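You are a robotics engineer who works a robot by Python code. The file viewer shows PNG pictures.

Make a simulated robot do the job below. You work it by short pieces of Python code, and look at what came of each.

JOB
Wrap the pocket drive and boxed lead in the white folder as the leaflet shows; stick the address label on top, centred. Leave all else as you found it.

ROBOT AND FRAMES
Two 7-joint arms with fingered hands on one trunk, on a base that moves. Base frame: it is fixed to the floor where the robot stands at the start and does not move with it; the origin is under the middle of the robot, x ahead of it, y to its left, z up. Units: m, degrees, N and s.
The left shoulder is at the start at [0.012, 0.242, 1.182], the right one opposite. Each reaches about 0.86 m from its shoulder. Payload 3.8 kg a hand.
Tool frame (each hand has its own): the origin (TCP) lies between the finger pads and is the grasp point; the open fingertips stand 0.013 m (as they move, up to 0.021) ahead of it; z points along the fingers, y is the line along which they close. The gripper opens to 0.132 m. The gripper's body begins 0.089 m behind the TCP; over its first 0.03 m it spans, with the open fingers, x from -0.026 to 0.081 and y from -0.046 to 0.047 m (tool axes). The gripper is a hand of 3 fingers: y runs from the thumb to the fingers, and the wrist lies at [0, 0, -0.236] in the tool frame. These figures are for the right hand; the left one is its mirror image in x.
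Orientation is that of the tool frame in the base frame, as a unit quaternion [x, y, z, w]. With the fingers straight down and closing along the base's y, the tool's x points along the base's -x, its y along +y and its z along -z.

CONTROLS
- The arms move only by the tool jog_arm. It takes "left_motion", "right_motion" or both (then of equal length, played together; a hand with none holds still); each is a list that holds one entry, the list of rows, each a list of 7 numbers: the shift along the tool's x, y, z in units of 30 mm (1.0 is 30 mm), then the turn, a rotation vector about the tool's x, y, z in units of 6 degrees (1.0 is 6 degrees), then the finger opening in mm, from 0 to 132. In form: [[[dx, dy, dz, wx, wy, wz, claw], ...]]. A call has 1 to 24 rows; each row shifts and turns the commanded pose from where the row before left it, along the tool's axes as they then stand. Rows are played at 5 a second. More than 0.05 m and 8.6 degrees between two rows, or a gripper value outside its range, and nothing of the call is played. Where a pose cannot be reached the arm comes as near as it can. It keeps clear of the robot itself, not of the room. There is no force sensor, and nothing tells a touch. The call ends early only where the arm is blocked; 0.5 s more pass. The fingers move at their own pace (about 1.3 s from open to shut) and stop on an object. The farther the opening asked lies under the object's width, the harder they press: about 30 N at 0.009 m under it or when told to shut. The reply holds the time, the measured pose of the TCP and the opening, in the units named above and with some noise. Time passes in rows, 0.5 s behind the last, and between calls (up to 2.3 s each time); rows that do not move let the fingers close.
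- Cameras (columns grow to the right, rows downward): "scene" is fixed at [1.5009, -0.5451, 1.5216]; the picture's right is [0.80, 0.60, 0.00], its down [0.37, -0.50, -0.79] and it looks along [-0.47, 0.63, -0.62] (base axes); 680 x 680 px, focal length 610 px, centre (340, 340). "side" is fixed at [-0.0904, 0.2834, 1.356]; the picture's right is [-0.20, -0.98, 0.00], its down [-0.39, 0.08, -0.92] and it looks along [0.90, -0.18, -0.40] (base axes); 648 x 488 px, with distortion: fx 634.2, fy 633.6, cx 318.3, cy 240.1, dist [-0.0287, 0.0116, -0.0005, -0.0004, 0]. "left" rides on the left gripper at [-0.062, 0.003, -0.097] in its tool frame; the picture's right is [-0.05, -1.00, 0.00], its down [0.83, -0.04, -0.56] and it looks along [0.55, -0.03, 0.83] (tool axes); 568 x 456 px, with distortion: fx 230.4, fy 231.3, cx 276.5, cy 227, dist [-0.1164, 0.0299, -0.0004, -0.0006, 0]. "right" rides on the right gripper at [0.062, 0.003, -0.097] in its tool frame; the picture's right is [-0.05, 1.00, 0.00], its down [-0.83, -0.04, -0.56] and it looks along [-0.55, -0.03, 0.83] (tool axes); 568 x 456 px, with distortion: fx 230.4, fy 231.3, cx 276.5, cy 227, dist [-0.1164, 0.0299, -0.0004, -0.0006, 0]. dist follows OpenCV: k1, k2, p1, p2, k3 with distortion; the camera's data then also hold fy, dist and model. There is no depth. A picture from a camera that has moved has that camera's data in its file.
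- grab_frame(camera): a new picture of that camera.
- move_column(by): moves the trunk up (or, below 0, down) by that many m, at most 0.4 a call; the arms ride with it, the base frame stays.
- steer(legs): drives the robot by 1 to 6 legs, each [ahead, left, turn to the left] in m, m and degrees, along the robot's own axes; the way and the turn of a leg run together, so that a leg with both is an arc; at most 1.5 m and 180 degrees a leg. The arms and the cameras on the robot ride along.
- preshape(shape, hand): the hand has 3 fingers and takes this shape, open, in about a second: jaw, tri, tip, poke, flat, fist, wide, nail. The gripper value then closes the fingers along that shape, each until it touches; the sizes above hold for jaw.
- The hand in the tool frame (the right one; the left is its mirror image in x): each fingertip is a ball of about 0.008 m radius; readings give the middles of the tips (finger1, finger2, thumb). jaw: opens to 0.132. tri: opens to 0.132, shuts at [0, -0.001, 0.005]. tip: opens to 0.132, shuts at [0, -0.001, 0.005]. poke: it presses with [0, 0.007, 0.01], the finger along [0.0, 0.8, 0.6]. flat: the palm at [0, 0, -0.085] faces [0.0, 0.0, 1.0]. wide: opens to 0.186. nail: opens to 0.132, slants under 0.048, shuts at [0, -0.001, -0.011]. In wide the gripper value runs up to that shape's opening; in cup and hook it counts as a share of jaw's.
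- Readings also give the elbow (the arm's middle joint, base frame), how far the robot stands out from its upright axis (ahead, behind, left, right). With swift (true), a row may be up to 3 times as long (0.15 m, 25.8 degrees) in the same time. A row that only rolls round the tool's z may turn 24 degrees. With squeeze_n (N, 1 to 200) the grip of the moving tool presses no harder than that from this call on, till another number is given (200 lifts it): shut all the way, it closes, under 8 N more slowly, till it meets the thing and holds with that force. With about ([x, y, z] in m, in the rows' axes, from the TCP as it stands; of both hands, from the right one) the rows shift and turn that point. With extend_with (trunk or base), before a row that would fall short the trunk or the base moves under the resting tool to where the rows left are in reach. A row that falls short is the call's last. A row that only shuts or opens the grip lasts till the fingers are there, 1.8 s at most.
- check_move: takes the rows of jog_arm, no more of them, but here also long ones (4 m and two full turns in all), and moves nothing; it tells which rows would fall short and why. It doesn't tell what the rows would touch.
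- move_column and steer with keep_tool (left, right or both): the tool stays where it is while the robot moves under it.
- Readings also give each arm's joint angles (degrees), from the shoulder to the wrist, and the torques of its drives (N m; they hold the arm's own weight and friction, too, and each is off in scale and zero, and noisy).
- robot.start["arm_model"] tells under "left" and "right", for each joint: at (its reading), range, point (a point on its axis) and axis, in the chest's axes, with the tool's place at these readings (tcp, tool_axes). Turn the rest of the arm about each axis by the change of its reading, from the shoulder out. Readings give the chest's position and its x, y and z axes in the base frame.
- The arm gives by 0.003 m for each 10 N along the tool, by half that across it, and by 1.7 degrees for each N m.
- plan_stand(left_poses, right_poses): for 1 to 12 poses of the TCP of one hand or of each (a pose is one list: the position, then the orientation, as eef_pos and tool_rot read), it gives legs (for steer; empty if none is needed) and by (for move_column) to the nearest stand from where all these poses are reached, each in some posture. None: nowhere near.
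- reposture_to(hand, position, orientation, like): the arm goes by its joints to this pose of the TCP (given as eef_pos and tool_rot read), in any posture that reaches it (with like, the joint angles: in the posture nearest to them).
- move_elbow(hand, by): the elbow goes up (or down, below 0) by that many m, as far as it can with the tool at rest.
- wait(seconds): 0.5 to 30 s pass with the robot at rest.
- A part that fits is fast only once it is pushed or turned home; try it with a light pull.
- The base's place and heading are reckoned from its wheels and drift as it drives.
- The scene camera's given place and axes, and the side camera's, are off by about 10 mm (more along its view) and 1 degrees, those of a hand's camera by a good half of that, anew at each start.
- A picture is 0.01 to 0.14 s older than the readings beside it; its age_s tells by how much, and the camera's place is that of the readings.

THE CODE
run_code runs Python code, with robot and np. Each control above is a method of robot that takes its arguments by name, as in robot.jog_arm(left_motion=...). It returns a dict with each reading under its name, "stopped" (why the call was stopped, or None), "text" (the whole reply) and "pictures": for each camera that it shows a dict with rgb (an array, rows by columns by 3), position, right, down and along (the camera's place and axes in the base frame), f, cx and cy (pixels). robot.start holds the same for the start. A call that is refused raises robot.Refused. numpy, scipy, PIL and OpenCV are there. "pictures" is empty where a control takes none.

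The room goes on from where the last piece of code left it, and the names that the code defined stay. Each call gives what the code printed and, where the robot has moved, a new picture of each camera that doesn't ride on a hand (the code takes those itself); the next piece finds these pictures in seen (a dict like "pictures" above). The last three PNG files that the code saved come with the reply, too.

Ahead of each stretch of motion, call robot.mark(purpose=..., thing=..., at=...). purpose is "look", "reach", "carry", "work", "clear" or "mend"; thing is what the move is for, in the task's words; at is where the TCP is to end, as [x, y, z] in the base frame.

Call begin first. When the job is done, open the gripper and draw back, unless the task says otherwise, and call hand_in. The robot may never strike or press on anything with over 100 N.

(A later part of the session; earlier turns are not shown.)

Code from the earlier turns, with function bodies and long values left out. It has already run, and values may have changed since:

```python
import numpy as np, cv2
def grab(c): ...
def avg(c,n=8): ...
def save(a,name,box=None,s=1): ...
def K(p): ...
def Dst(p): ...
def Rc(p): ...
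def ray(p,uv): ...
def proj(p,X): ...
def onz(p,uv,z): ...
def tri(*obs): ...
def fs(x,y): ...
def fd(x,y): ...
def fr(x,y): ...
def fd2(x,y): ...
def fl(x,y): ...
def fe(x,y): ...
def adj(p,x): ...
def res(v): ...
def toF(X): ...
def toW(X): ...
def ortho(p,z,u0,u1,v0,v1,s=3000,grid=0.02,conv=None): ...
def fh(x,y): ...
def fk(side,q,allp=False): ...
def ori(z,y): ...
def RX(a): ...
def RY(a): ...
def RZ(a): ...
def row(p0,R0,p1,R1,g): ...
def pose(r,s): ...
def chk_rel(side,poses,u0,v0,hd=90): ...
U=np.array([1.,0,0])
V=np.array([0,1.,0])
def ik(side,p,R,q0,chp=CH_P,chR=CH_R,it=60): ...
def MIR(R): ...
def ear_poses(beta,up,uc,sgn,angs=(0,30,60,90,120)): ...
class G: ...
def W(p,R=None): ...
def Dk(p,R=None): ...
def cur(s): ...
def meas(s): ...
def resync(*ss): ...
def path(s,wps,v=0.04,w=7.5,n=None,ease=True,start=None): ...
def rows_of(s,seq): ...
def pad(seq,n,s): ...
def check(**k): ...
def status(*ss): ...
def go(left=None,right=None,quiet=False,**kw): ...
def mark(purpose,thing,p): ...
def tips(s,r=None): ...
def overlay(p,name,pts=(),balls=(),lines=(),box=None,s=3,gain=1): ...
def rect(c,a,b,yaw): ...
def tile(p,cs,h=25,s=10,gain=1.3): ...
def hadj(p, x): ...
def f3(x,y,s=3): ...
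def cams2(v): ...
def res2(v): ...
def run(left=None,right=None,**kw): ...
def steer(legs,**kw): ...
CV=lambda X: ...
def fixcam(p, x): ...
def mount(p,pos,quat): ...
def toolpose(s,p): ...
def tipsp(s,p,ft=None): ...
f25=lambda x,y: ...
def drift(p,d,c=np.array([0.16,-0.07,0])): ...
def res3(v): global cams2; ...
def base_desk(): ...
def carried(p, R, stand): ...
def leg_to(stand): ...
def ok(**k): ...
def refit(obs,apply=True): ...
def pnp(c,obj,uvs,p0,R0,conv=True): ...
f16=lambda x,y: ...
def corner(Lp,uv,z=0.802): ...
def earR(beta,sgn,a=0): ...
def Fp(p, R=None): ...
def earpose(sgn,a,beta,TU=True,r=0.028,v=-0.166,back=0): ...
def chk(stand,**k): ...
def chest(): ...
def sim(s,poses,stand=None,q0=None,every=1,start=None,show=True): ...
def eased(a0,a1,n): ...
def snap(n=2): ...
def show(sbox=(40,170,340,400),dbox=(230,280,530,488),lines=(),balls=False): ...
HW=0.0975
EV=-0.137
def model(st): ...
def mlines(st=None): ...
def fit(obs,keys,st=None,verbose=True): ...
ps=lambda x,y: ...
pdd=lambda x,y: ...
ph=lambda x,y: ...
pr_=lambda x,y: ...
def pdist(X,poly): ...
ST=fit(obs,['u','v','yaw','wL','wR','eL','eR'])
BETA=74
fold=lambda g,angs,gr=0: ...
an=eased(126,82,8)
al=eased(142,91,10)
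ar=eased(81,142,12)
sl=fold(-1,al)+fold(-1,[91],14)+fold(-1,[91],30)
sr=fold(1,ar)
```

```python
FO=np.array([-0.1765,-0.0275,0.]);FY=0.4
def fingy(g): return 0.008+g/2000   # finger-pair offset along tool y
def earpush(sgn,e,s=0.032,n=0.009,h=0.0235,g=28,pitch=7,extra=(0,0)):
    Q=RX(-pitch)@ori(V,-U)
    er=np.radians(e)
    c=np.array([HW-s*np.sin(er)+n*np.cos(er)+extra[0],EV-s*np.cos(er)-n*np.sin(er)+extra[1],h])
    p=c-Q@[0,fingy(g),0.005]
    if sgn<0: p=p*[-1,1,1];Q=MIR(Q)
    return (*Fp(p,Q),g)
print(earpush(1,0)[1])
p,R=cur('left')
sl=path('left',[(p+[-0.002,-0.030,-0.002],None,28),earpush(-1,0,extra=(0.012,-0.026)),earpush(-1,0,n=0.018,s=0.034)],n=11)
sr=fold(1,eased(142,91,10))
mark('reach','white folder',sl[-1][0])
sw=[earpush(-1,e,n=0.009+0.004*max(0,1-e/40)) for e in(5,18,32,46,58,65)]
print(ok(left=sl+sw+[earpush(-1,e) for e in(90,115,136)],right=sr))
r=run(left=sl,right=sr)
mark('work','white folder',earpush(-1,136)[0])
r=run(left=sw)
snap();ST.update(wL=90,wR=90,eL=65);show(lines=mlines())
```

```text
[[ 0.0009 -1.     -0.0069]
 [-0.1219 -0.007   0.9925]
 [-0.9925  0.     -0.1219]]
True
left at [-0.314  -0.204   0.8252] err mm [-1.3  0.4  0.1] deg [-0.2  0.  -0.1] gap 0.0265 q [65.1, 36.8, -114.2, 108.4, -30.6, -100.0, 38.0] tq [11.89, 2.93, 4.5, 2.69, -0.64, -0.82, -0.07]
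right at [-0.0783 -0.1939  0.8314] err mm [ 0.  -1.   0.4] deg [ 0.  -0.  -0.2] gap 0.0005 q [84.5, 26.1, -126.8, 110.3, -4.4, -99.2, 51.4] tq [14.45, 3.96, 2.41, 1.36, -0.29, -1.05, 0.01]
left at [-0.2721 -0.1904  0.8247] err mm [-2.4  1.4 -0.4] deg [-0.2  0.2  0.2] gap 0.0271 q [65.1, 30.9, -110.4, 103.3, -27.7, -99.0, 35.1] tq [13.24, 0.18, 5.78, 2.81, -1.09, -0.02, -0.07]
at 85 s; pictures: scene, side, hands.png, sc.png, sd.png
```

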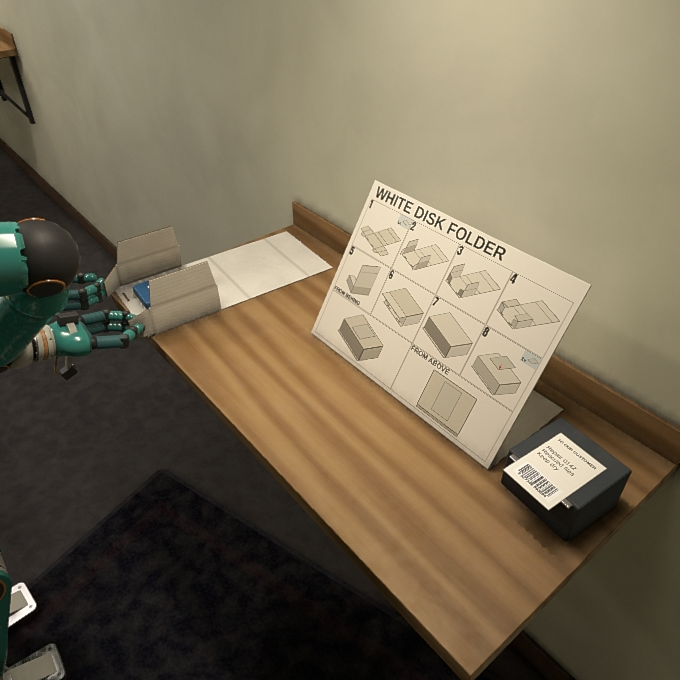

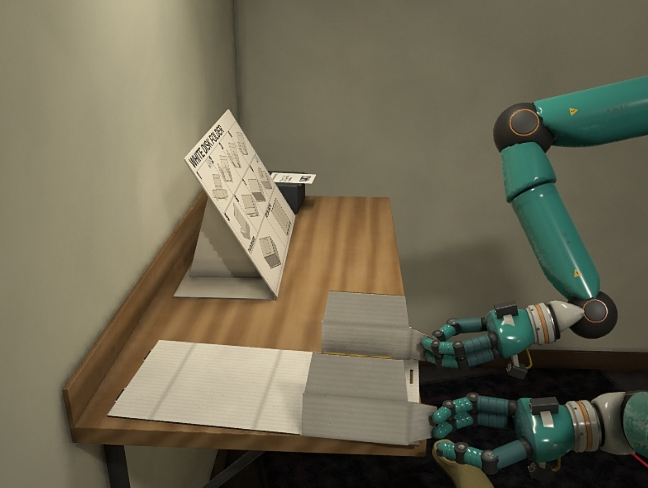

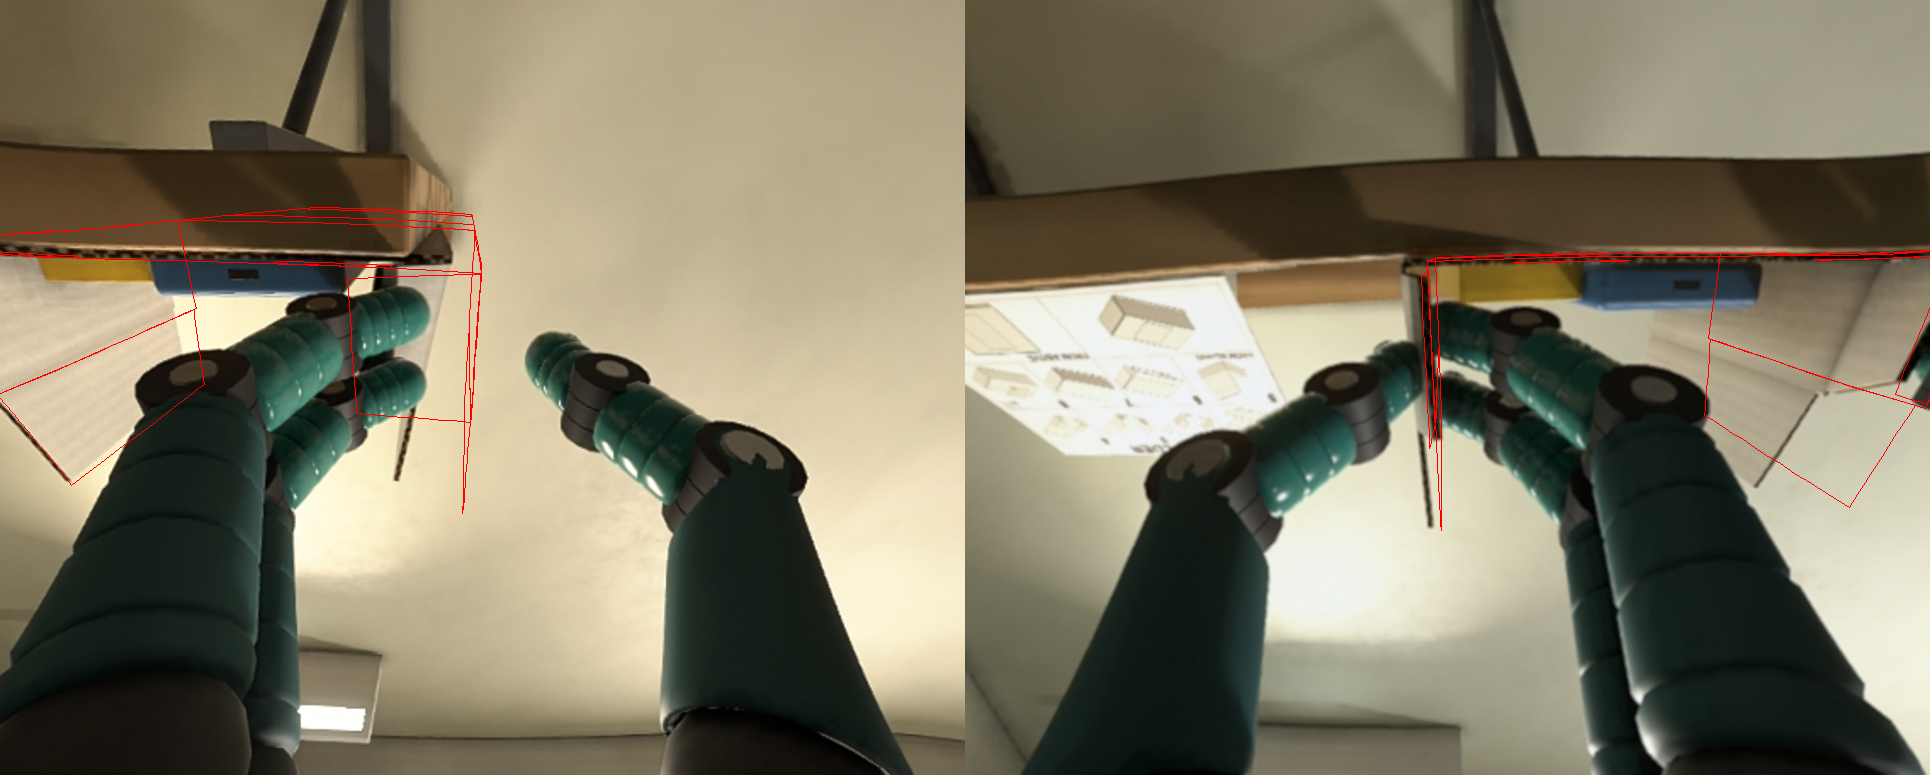

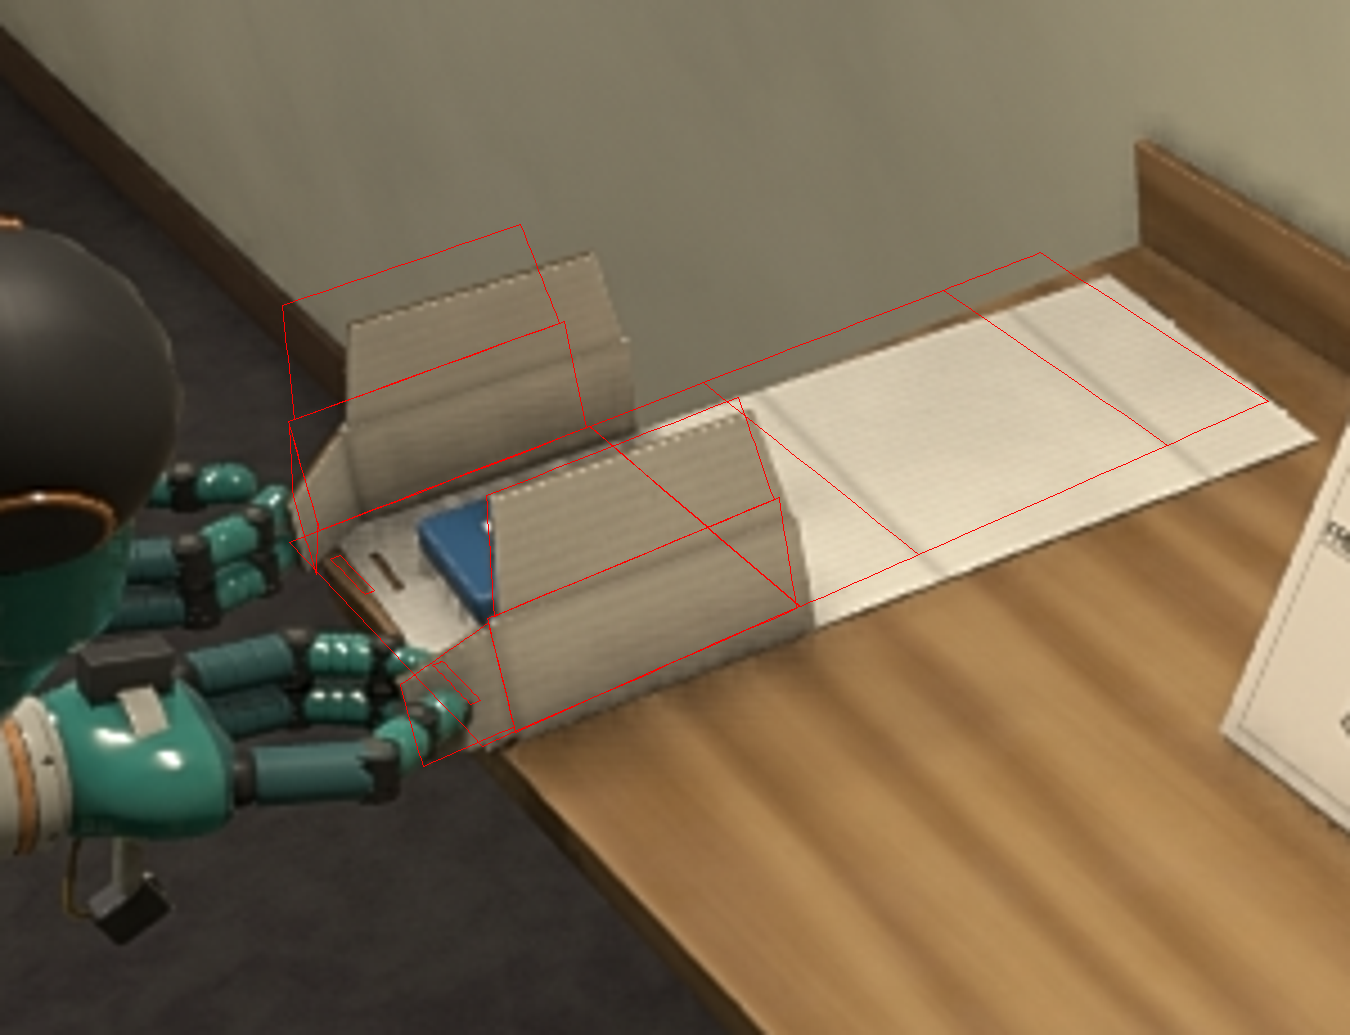

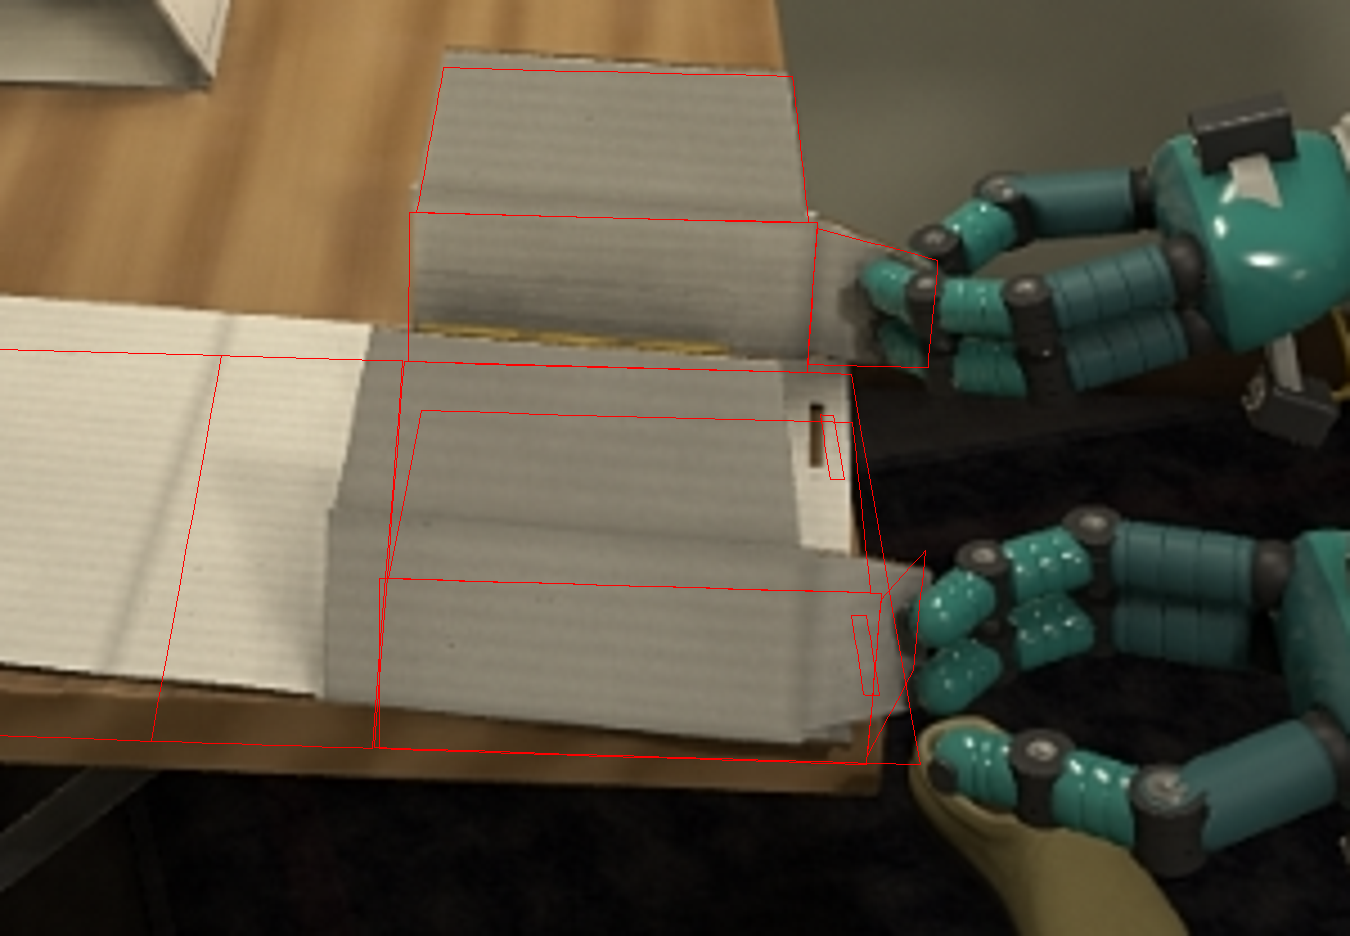

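```python
obs=[(G.Sc,k,ps(*q)) for k,q in dict(Lf1f=(348,325),Lf1b=(593,253),Rf1f=(494,497),Rf1b=(750,410),f1L=(1107,275),f1R=(1317,438),Rw0b=(815,628),Le1h=(292,497),Lw1b=(627,338)).items()]+[(G.Dc,k,pdd(*q)) for k,q in dict(Rf1b=(445,48),Rf1f=(790,66),Lf1b=(372,325),Lf1f=(781,354),Lw0b=(325,697),Lw1b=(329,508),Le1h=(932,570)).items()]+[(G.Lc,'Lf1f',ph(396,480)),(G.Lc,'bLf',ph(451,260)),(G.Rc,'Lf1f',pr_(1756,486)),(G.Rc,'Rf1f',pr_(1431,526)),(G.Rc,'bRf',pr_(1404,264))]
ST=fit(obs,['u','v','yaw','wL','wR','eL'])
def setF():
    global FO,FY
    FO=np.array([ST['u'],ST['v'],0.]);FY=ST['yaw']
setF()
def presspose(sgn,c,pitch=45,yaw=8,g=4):
    # lower fingertip's ball centre at c (folder frame)
    Q=RZ(yaw)@RX(-pitch)@ori(V,-U);cc=np.array(c,float)*[sgn,1,1]
    p=cc-Q@[0.012,fingy(g),0.005]
    if sgn<0: p=p*[-1,1,1];Q=MIR(Q)
    return (*Fp(p,Q),g)
p,R=cur('right')
DT=0.0215   # drive's top over the board's mid-plane
pp=presspose(1,[0.005,-0.075,DT+0.008-0.004])
sr=[(p,R,26)]+path('right',[(p+[0,-0.032,0.004],R,26),presspose(1,[0.02,-0.185,0.05],pitch=28,g=10),presspose(1,[0.006,-0.10,0.05]),presspose(1,[0.005,-0.075,DT+0.014]),pp],start=(p,R,26),v=0.035)
sim('right',sr,every=3)
p,R=cur('left')
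sl=path('left',[earpush(-1,15,n=0.017,extra=(0.003,-0.004))],n=4)
print(len(sr),ok(left=pad(sl,len(sr),'left')+[earpush(-1,e) for e in(45,70,90,115,136)],right=sr))
```

```text
{'u': -0.1558, 'v': -0.0186, 'yaw': -4.5, 'wL': 102.2, 'wR': 92.5, 'eL': 30.8} rms 0.95 [ 0.6  0.8  1.   0.3  0.1  0.4  1.7 -0.1  1.4 -0.3  1.3 -0.2  1.4 -0.  -0.6  2.1  0.6  0.4 -0.8  0.  -0.7  0.9 -0.1  0.3  0.2  0.7 -0.6  0.  -0.3 -0.4  0.1
 -0.2 -0.5  1.8  2.5  0.7  2.   1.   0.1  1.1 -0.7 -1.1]
r 0 [  84   27 -126  111   -5  -99   50] 
r 3 [  86   28 -117  118    2  -97   42] 
r 6 [  93   32 -104   99   33  -64   19] 
9 True
at 85 s; pictures: scene, side
```

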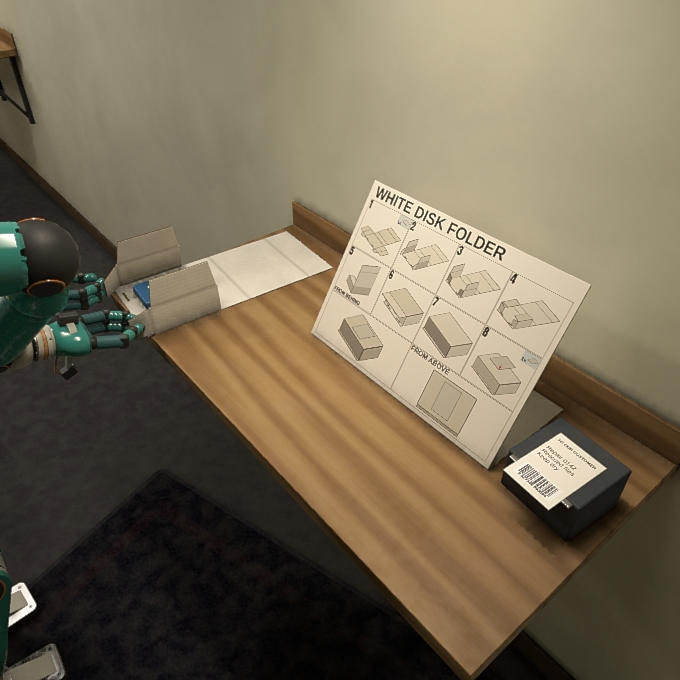

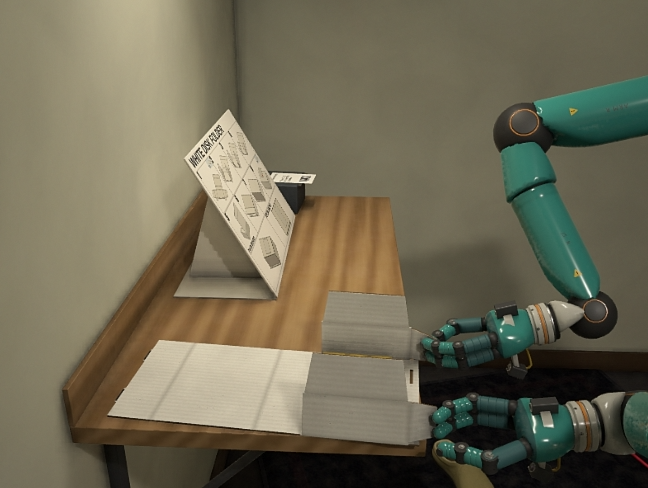

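```python
p,R=cur('right')
sr=[(p,R,26)]+path('right',[(p+[0,-0.034,0.004],R,26),presspose(1,[0.025,-0.19,0.05],pitch=26,g=10),presspose(1,[0.006,-0.10,0.05]),presspose(1,[0.005,-0.075,DT+0.014]),pp],start=(p,R,26),n=15)
sl=path('left',[earpush(-1,20,n=0.016,extra=(0.0,-0.002))],n=3)
mark('mend','white folder',pp[0])
r=run(left=sl,right=sr);print([Dk(t) for t in tips('right')])
snap();ST.update(wL=92,eL=20);show(lines=mlines())
```

```text
left at [-0.2948 -0.1886  0.8235] err mm [-1.6 -0.9 -1.6] deg [ 0.2 -0.1  0.2] gap 0.0272 q [65.7, 36.6, -113.8, 105.4, -32.7, -93.3, 38.6] tq [11.67, 2.57, 4.88, 1.73, -0.64, -0.77, -0.07]
right at [-0.1499 -0.0874  0.844 ] err mm [-2.8  0.9  5.5] deg [ 0.5 -0.  -0.1] gap 0.0043 q [95.7, 27.8, -111.5, 89.5, 35.4, -55.1, 22.2] tq [11.49, 2.83, 0.65, 1.39, 1.29, 0.07, -0.02]
[array([-0.1588, -0.0939,  0.8329]), array([-0.1604, -0.0753,  0.8476]), array([-0.1392, -0.0834,  0.8409])]
at 89 s; pictures: scene, side, hands.png, sc.png, sd.png
```

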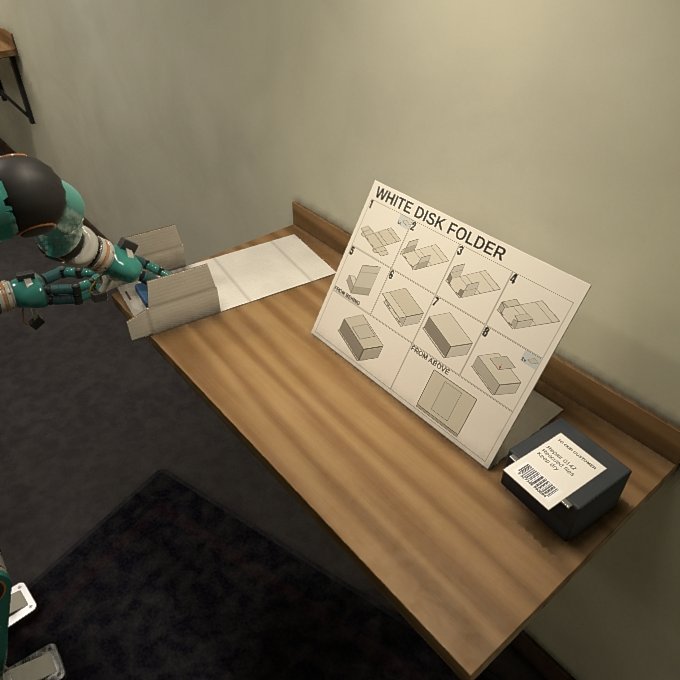

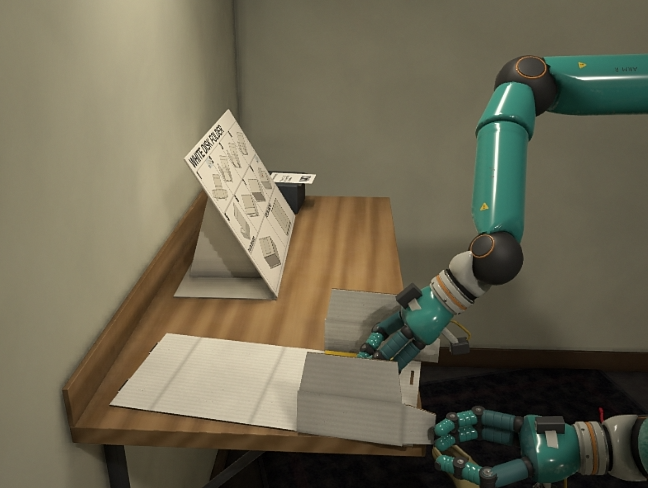

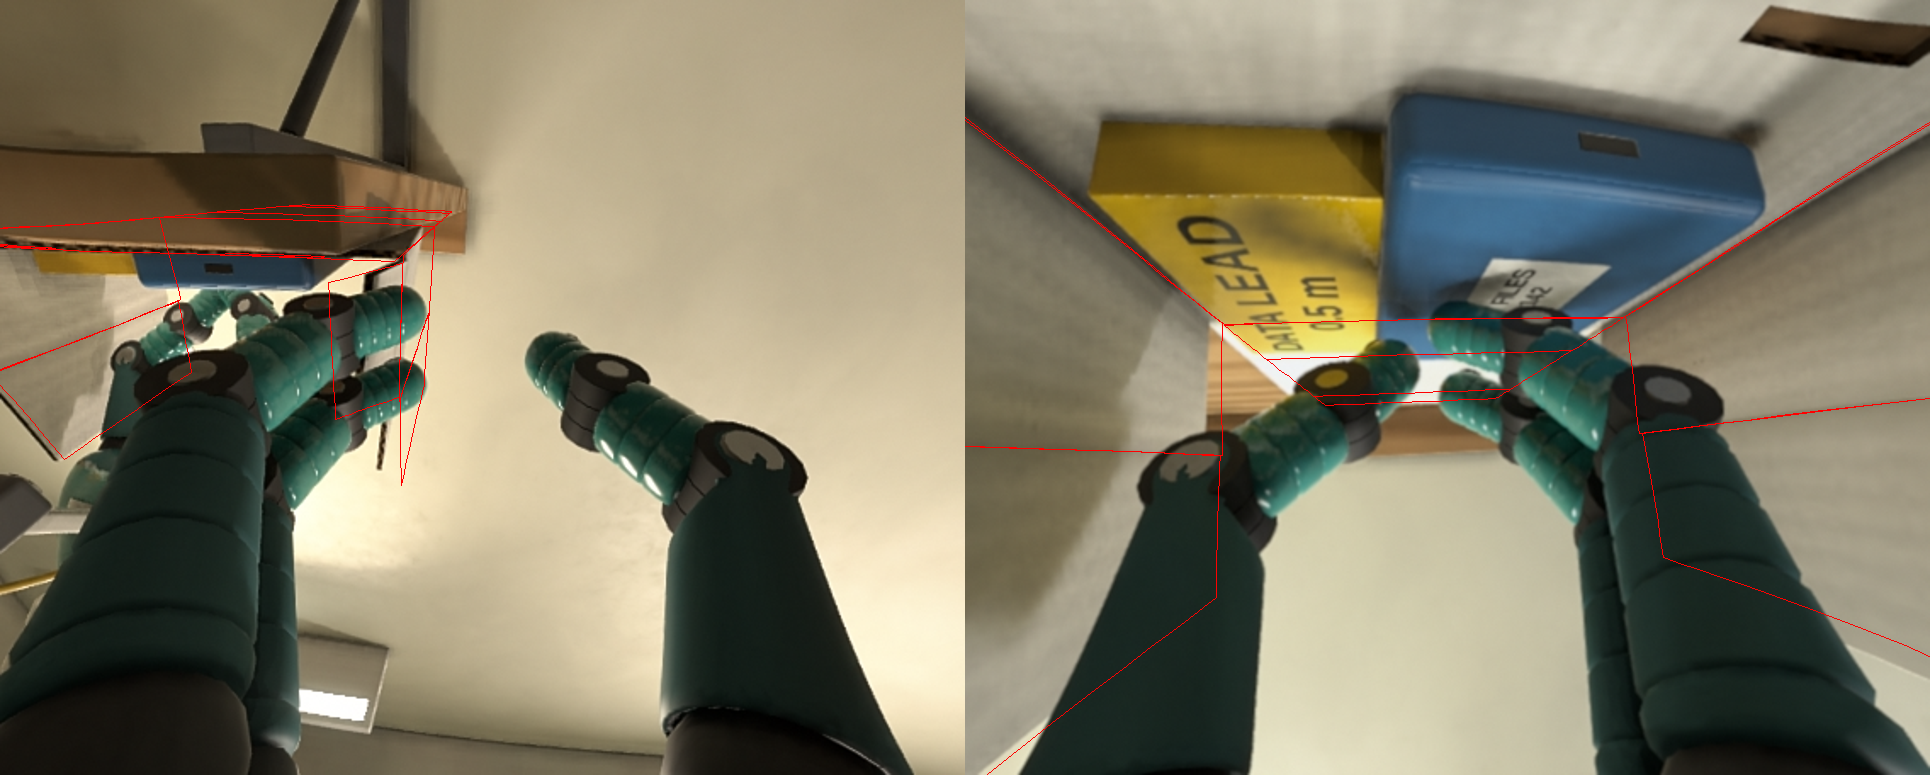

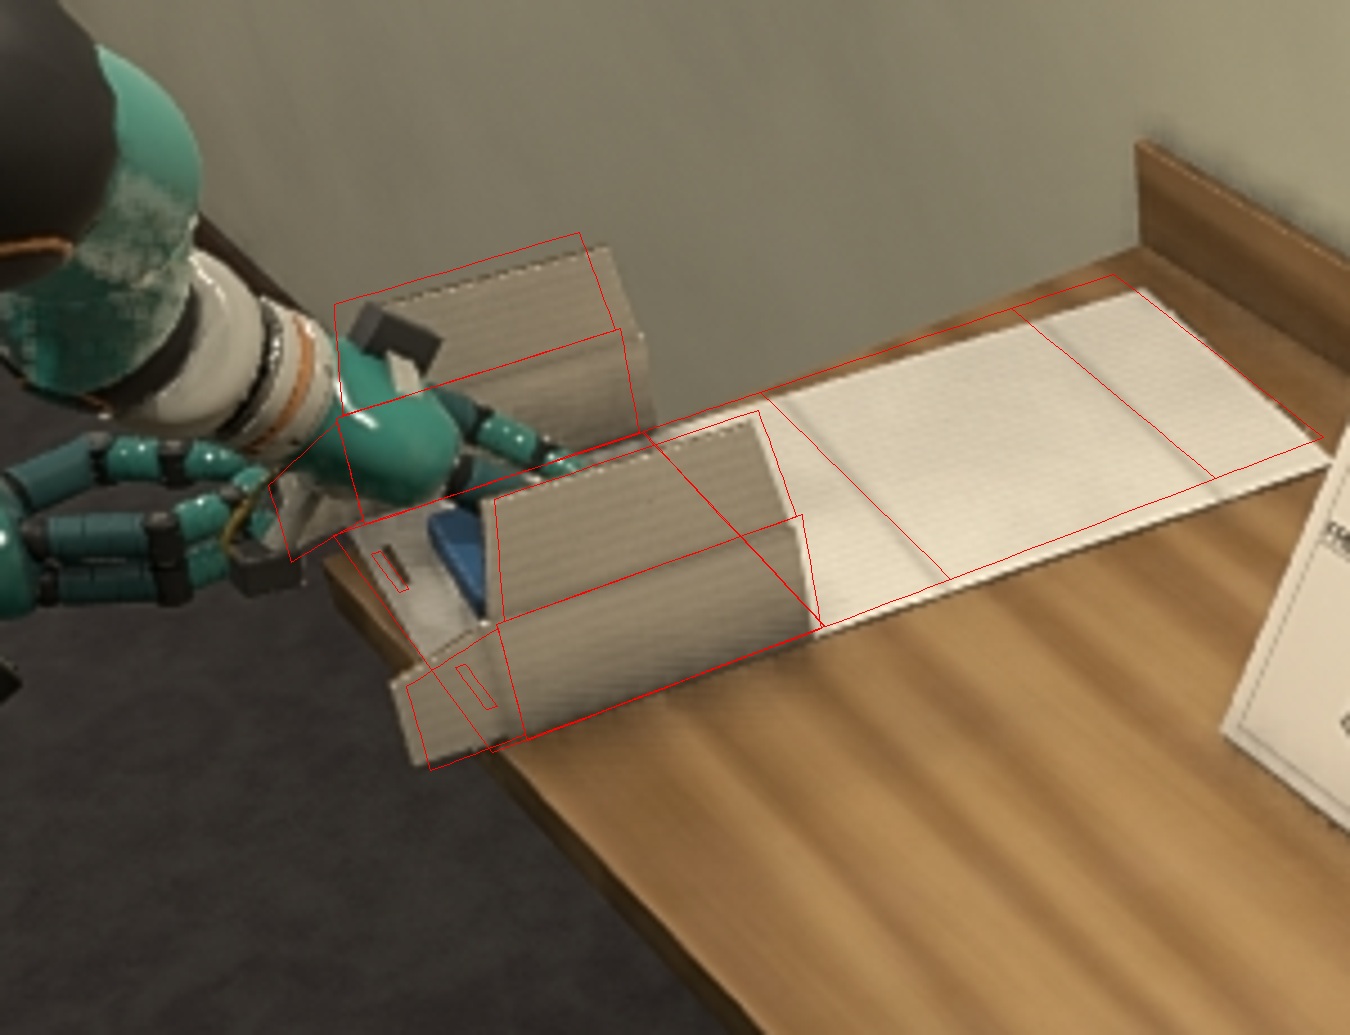

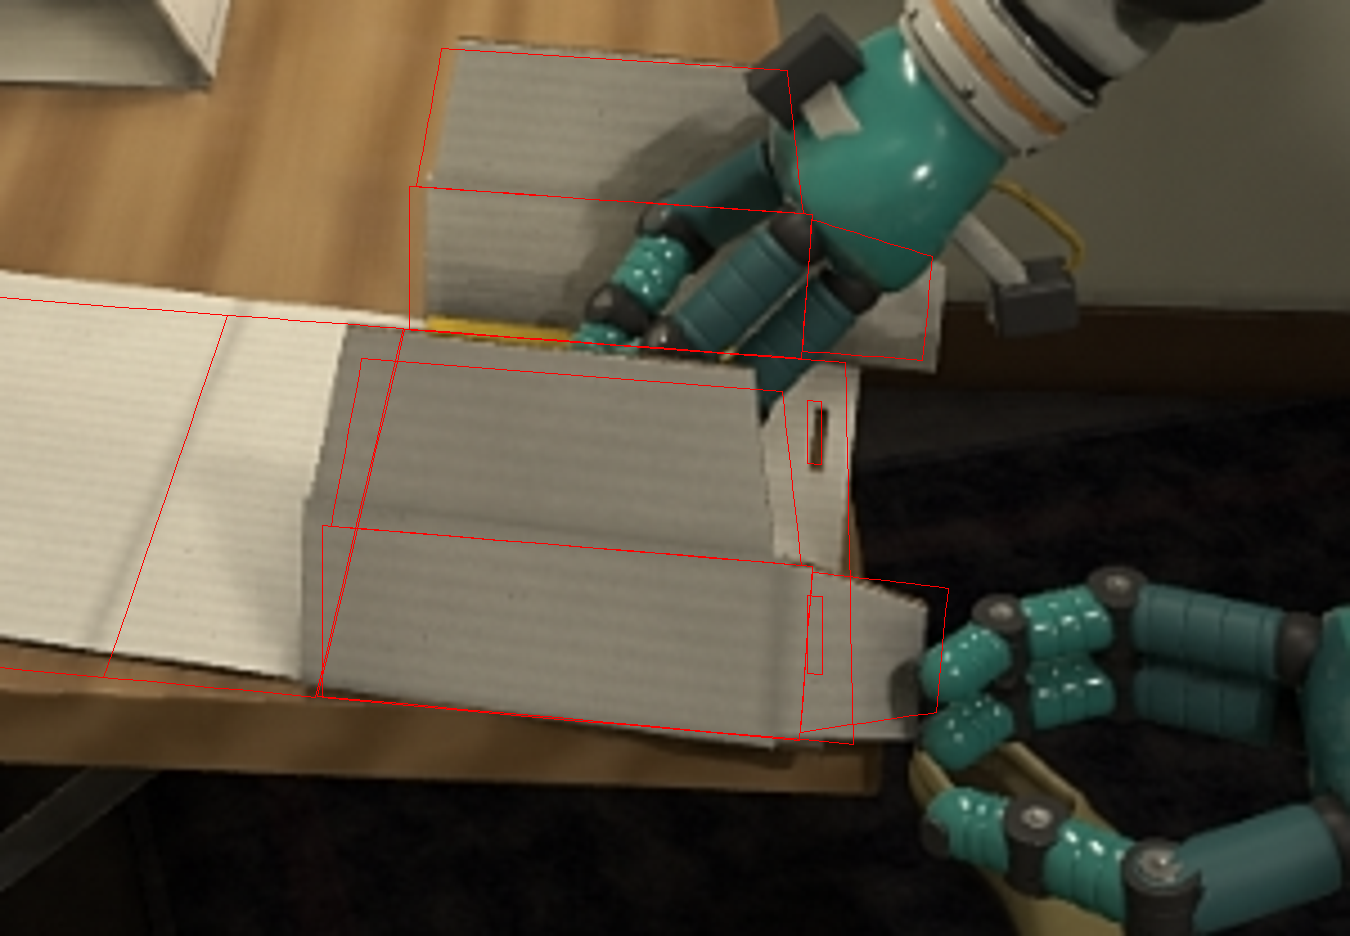

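```python
obs=[(G.Sc,k,ps(*q)) for k,q in dict(Lf1b=(607,246),Rf1f=(482,498),Rf1b=(750,416),f1L=(1144,288),Rw0b=(815,638),Re1h=(390,684),Lw1b=(641,335),Re1l=(414,767)).items()]+[(G.Dc,k,pdd(*q)) for k,q in dict(Rf1b=(460,38),Lf1b=(348,324),Lf1f=(754,368),Lw0b=(302,682),Lw1b=(304,500),Le1h=(926,604),Re1l=(936,371),bRf=(860,367)).items()]+[(G.Lc,'Lf1f',ph(380,468)),(G.Lc,'bLf',ph(403,259)),(G.Lc,'Rf1f',ph(55,459))]
ST=fit(obs,['u','v','yaw','wL','wR','eL','eR']);setF()
p,R=cur('right')
sw=path('left',[earpush(-1,20,n=0.013,s=0.033)]+[earpush(-1,e,s=0.033) for e in(40,60,80,95)],n=10)
mark('work','white folder',earpush(-1,136)[0])
r=run(left=sw,right=[(p+[0,0,-0.002],R,4)])
snap();ST.update(wL=90,eL=95);show(lines=mlines())
```

```text
{'u': -0.149, 'v': -0.018, 'yaw': -8.0, 'wL': 98.2, 'wR': 91.9, 'eL': 9.6, 'eR': 2.6} rms 0.9 [ 0.3  0.   0.5  1.   1.2  1.1  0.7  0.   0.7  0.2  0.3 -0.2  0.9  0.4  0.2 -0.1 -0.6  0.2  0.2 -0.1  1.   0.  -0.1 -0.6  0.5 -0.8  1.1 -0.2 -0.1 -0.1 -0.4
  0.1  0.3  3.5  0.8 -0.5  0.5  2.7]
left at [-0.2575 -0.1536  0.8255] err mm [-2.8 -1.   0.4] deg [ 0.  -0.2 -0.4] gap 0.0277 q [69.0, 32.7, -112.8, 98.9, -30.4, -86.5, 39.4] tq [14.12, 3.04, 5.75, 1.48, -0.7, -0.66, -0.1]
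right at [-0.1461 -0.0877  0.8434] err mm [1.  0.5 6.9] deg [ 0.6 -0.  -0. ] gap 0.0042 q [95.9, 28.2, -111.5, 89.8, 35.3, -55.2, 22.3] tq [10.59, 2.18, 0.65, 1.47, 1.08, 0.6, -0.06]
at 91 s; pictures: scene, side, hands.png, sc.png, sd.png
```

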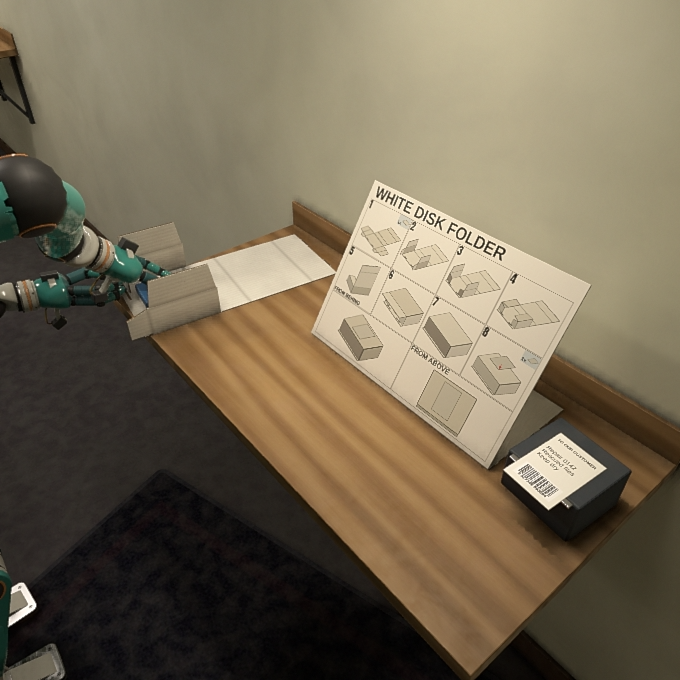

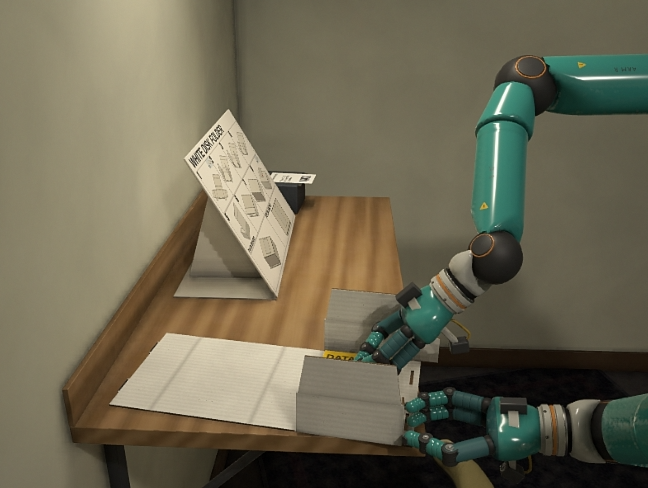

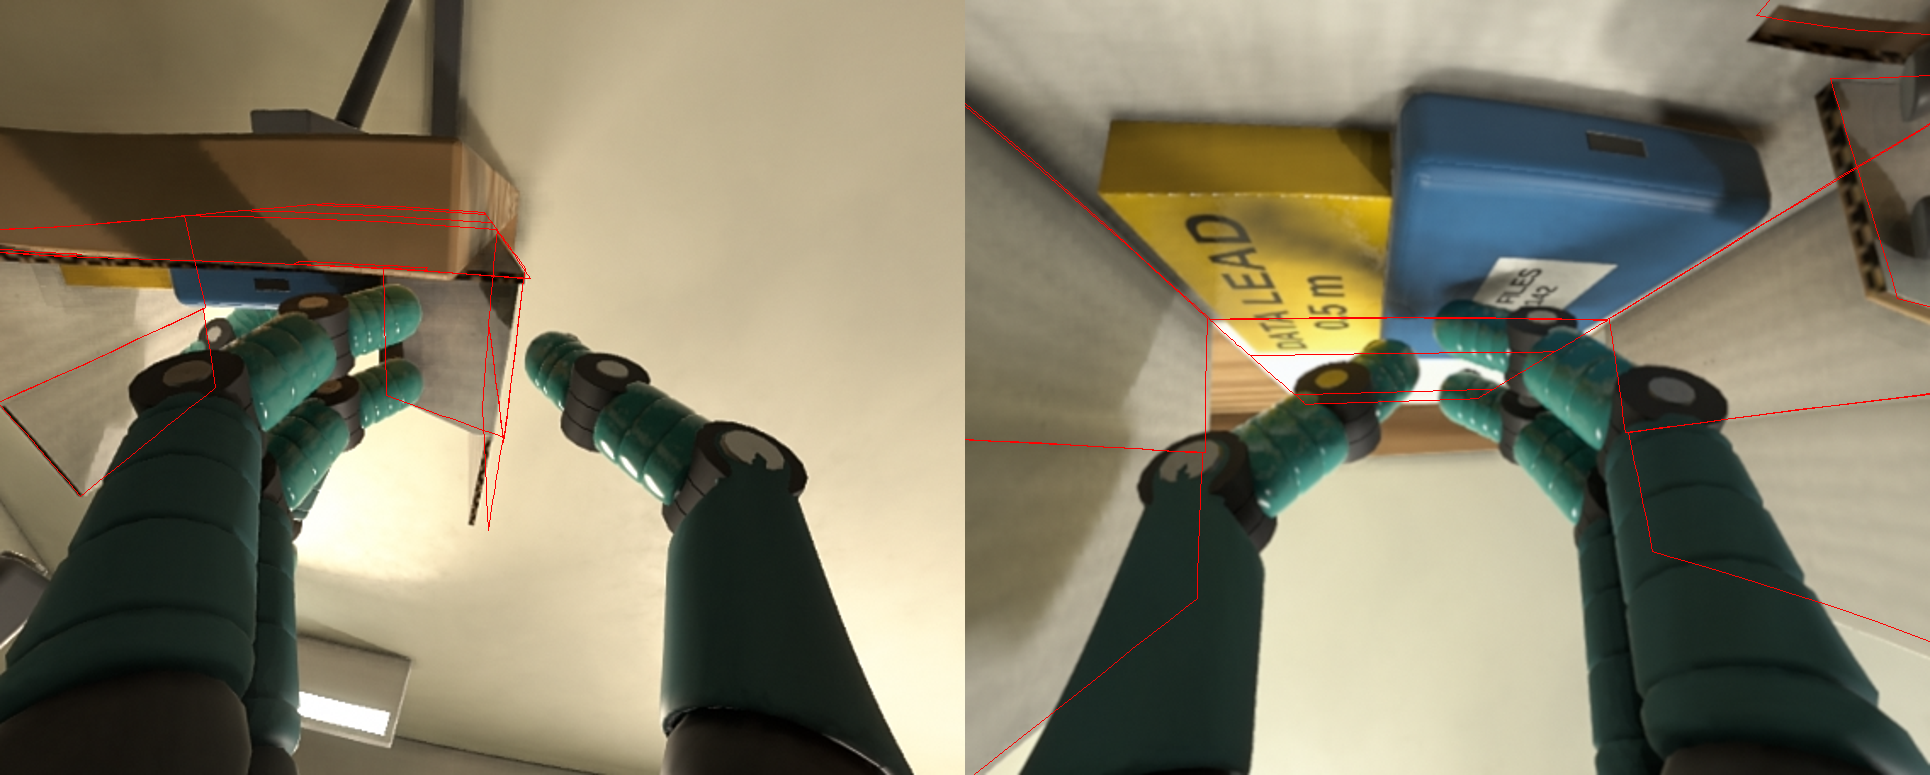

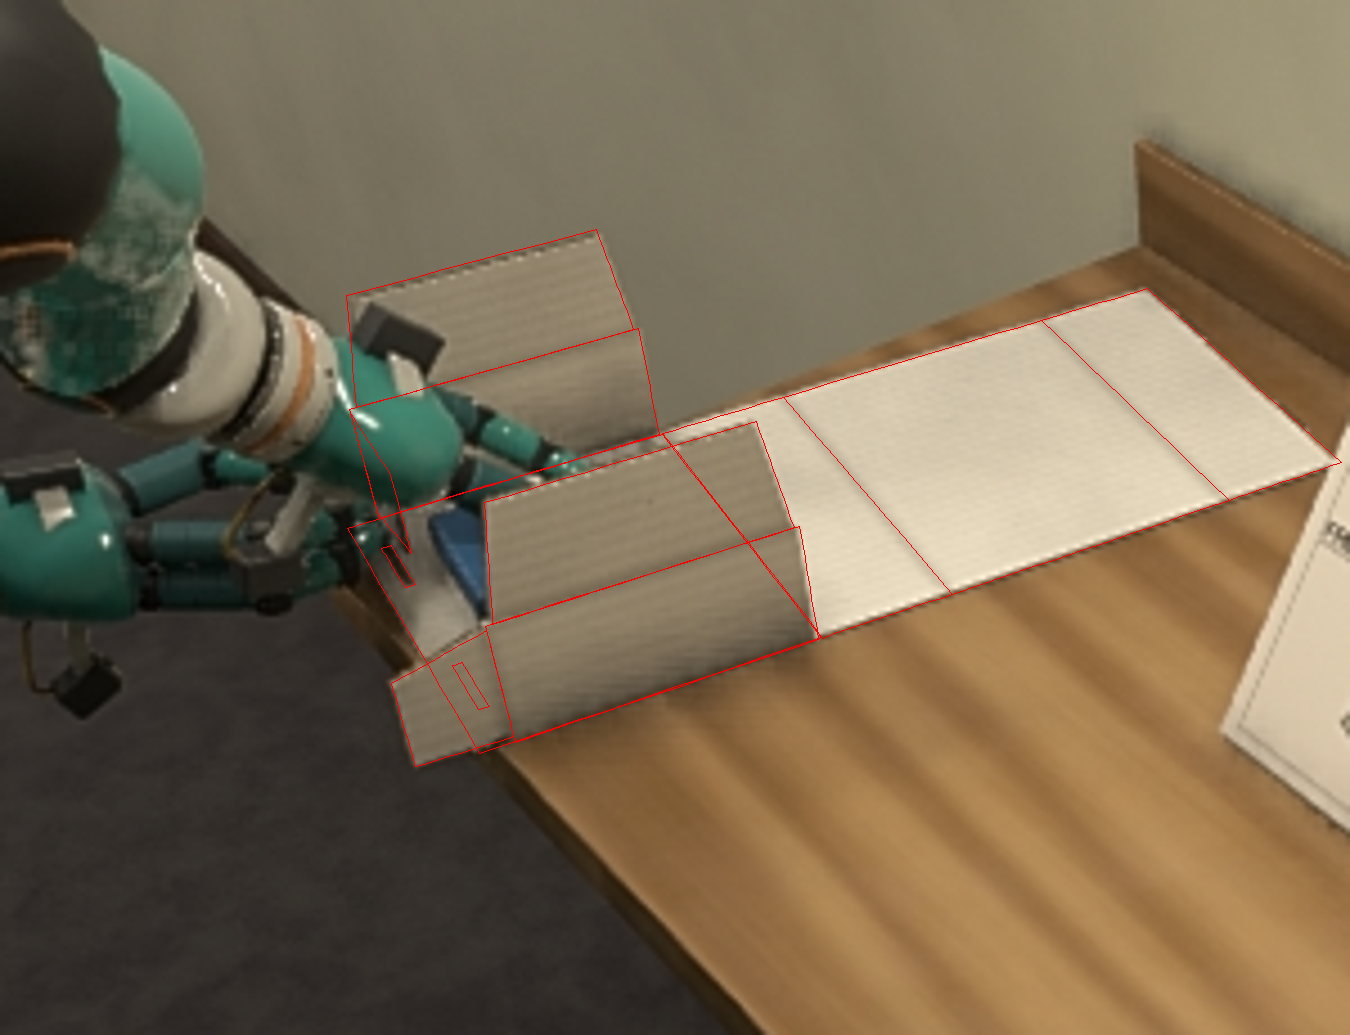

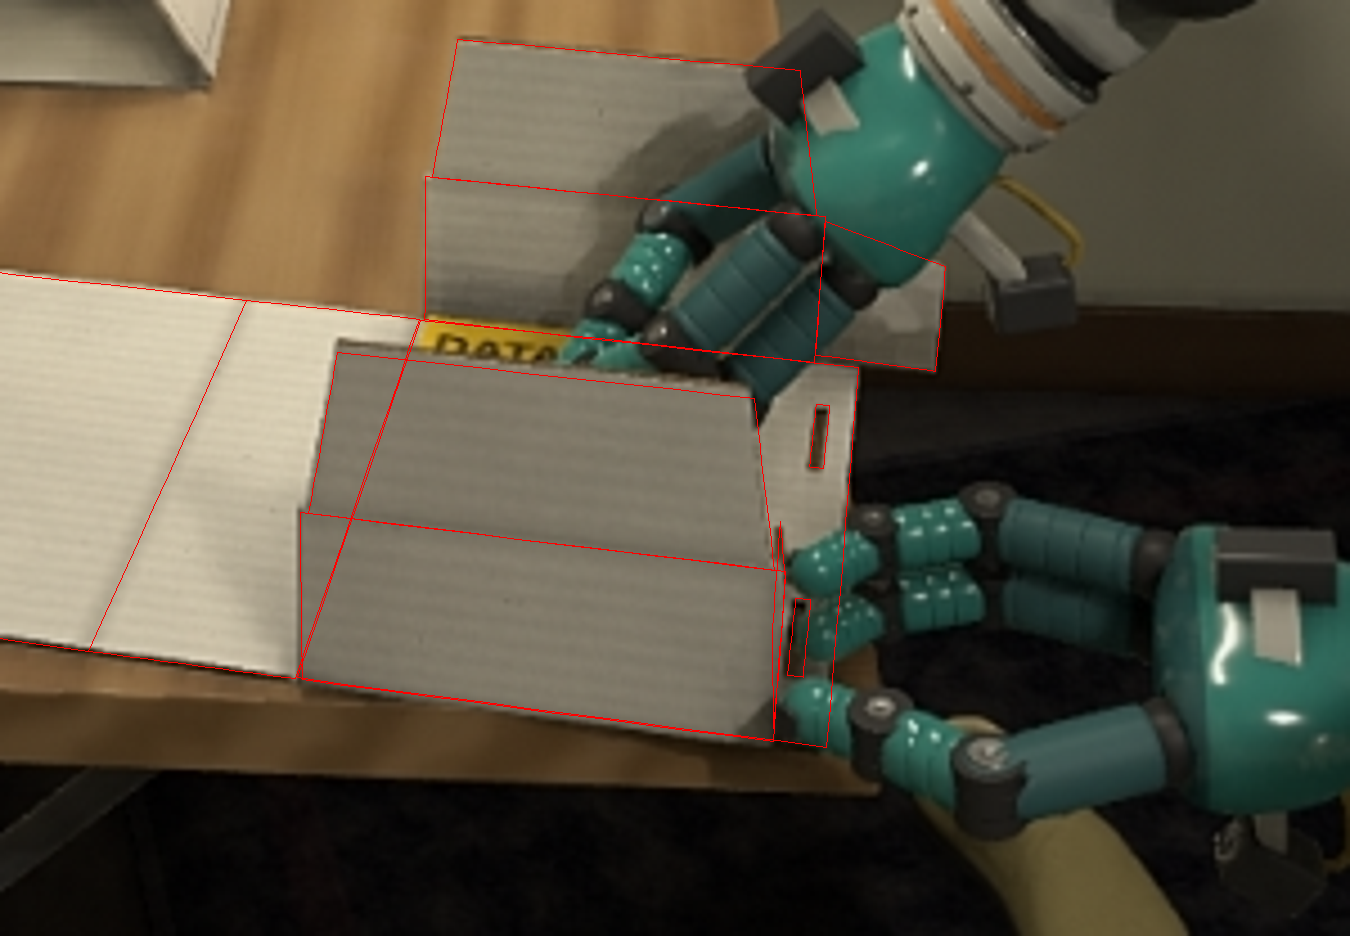

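```python
sw=[earpush(-1,e,s=s_,g=g) for e,s_,g in((104,.033,28),(116,.032,27),(128,.031,24),(136,.031,23),(139,.031,23))]
r=run(left=sw)
snap();ST.update(wL=90,eL=136);show(lines=mlines())
```

```text
left at [-0.2564 -0.1314  0.8256] err mm [-1.  -2.7  0.5] deg [-0.1 -0.2 -0.1] gap 0.0206 q [69.6, 32.6, -111.5, 95.0, -29.6, -82.2, 40.3] tq [14.35, 3.07, 5.93, 0.51, -0.46, -0.8, -0.06]
at 93 s; pictures: scene, side, hands.png, sc.png, sd.png
```

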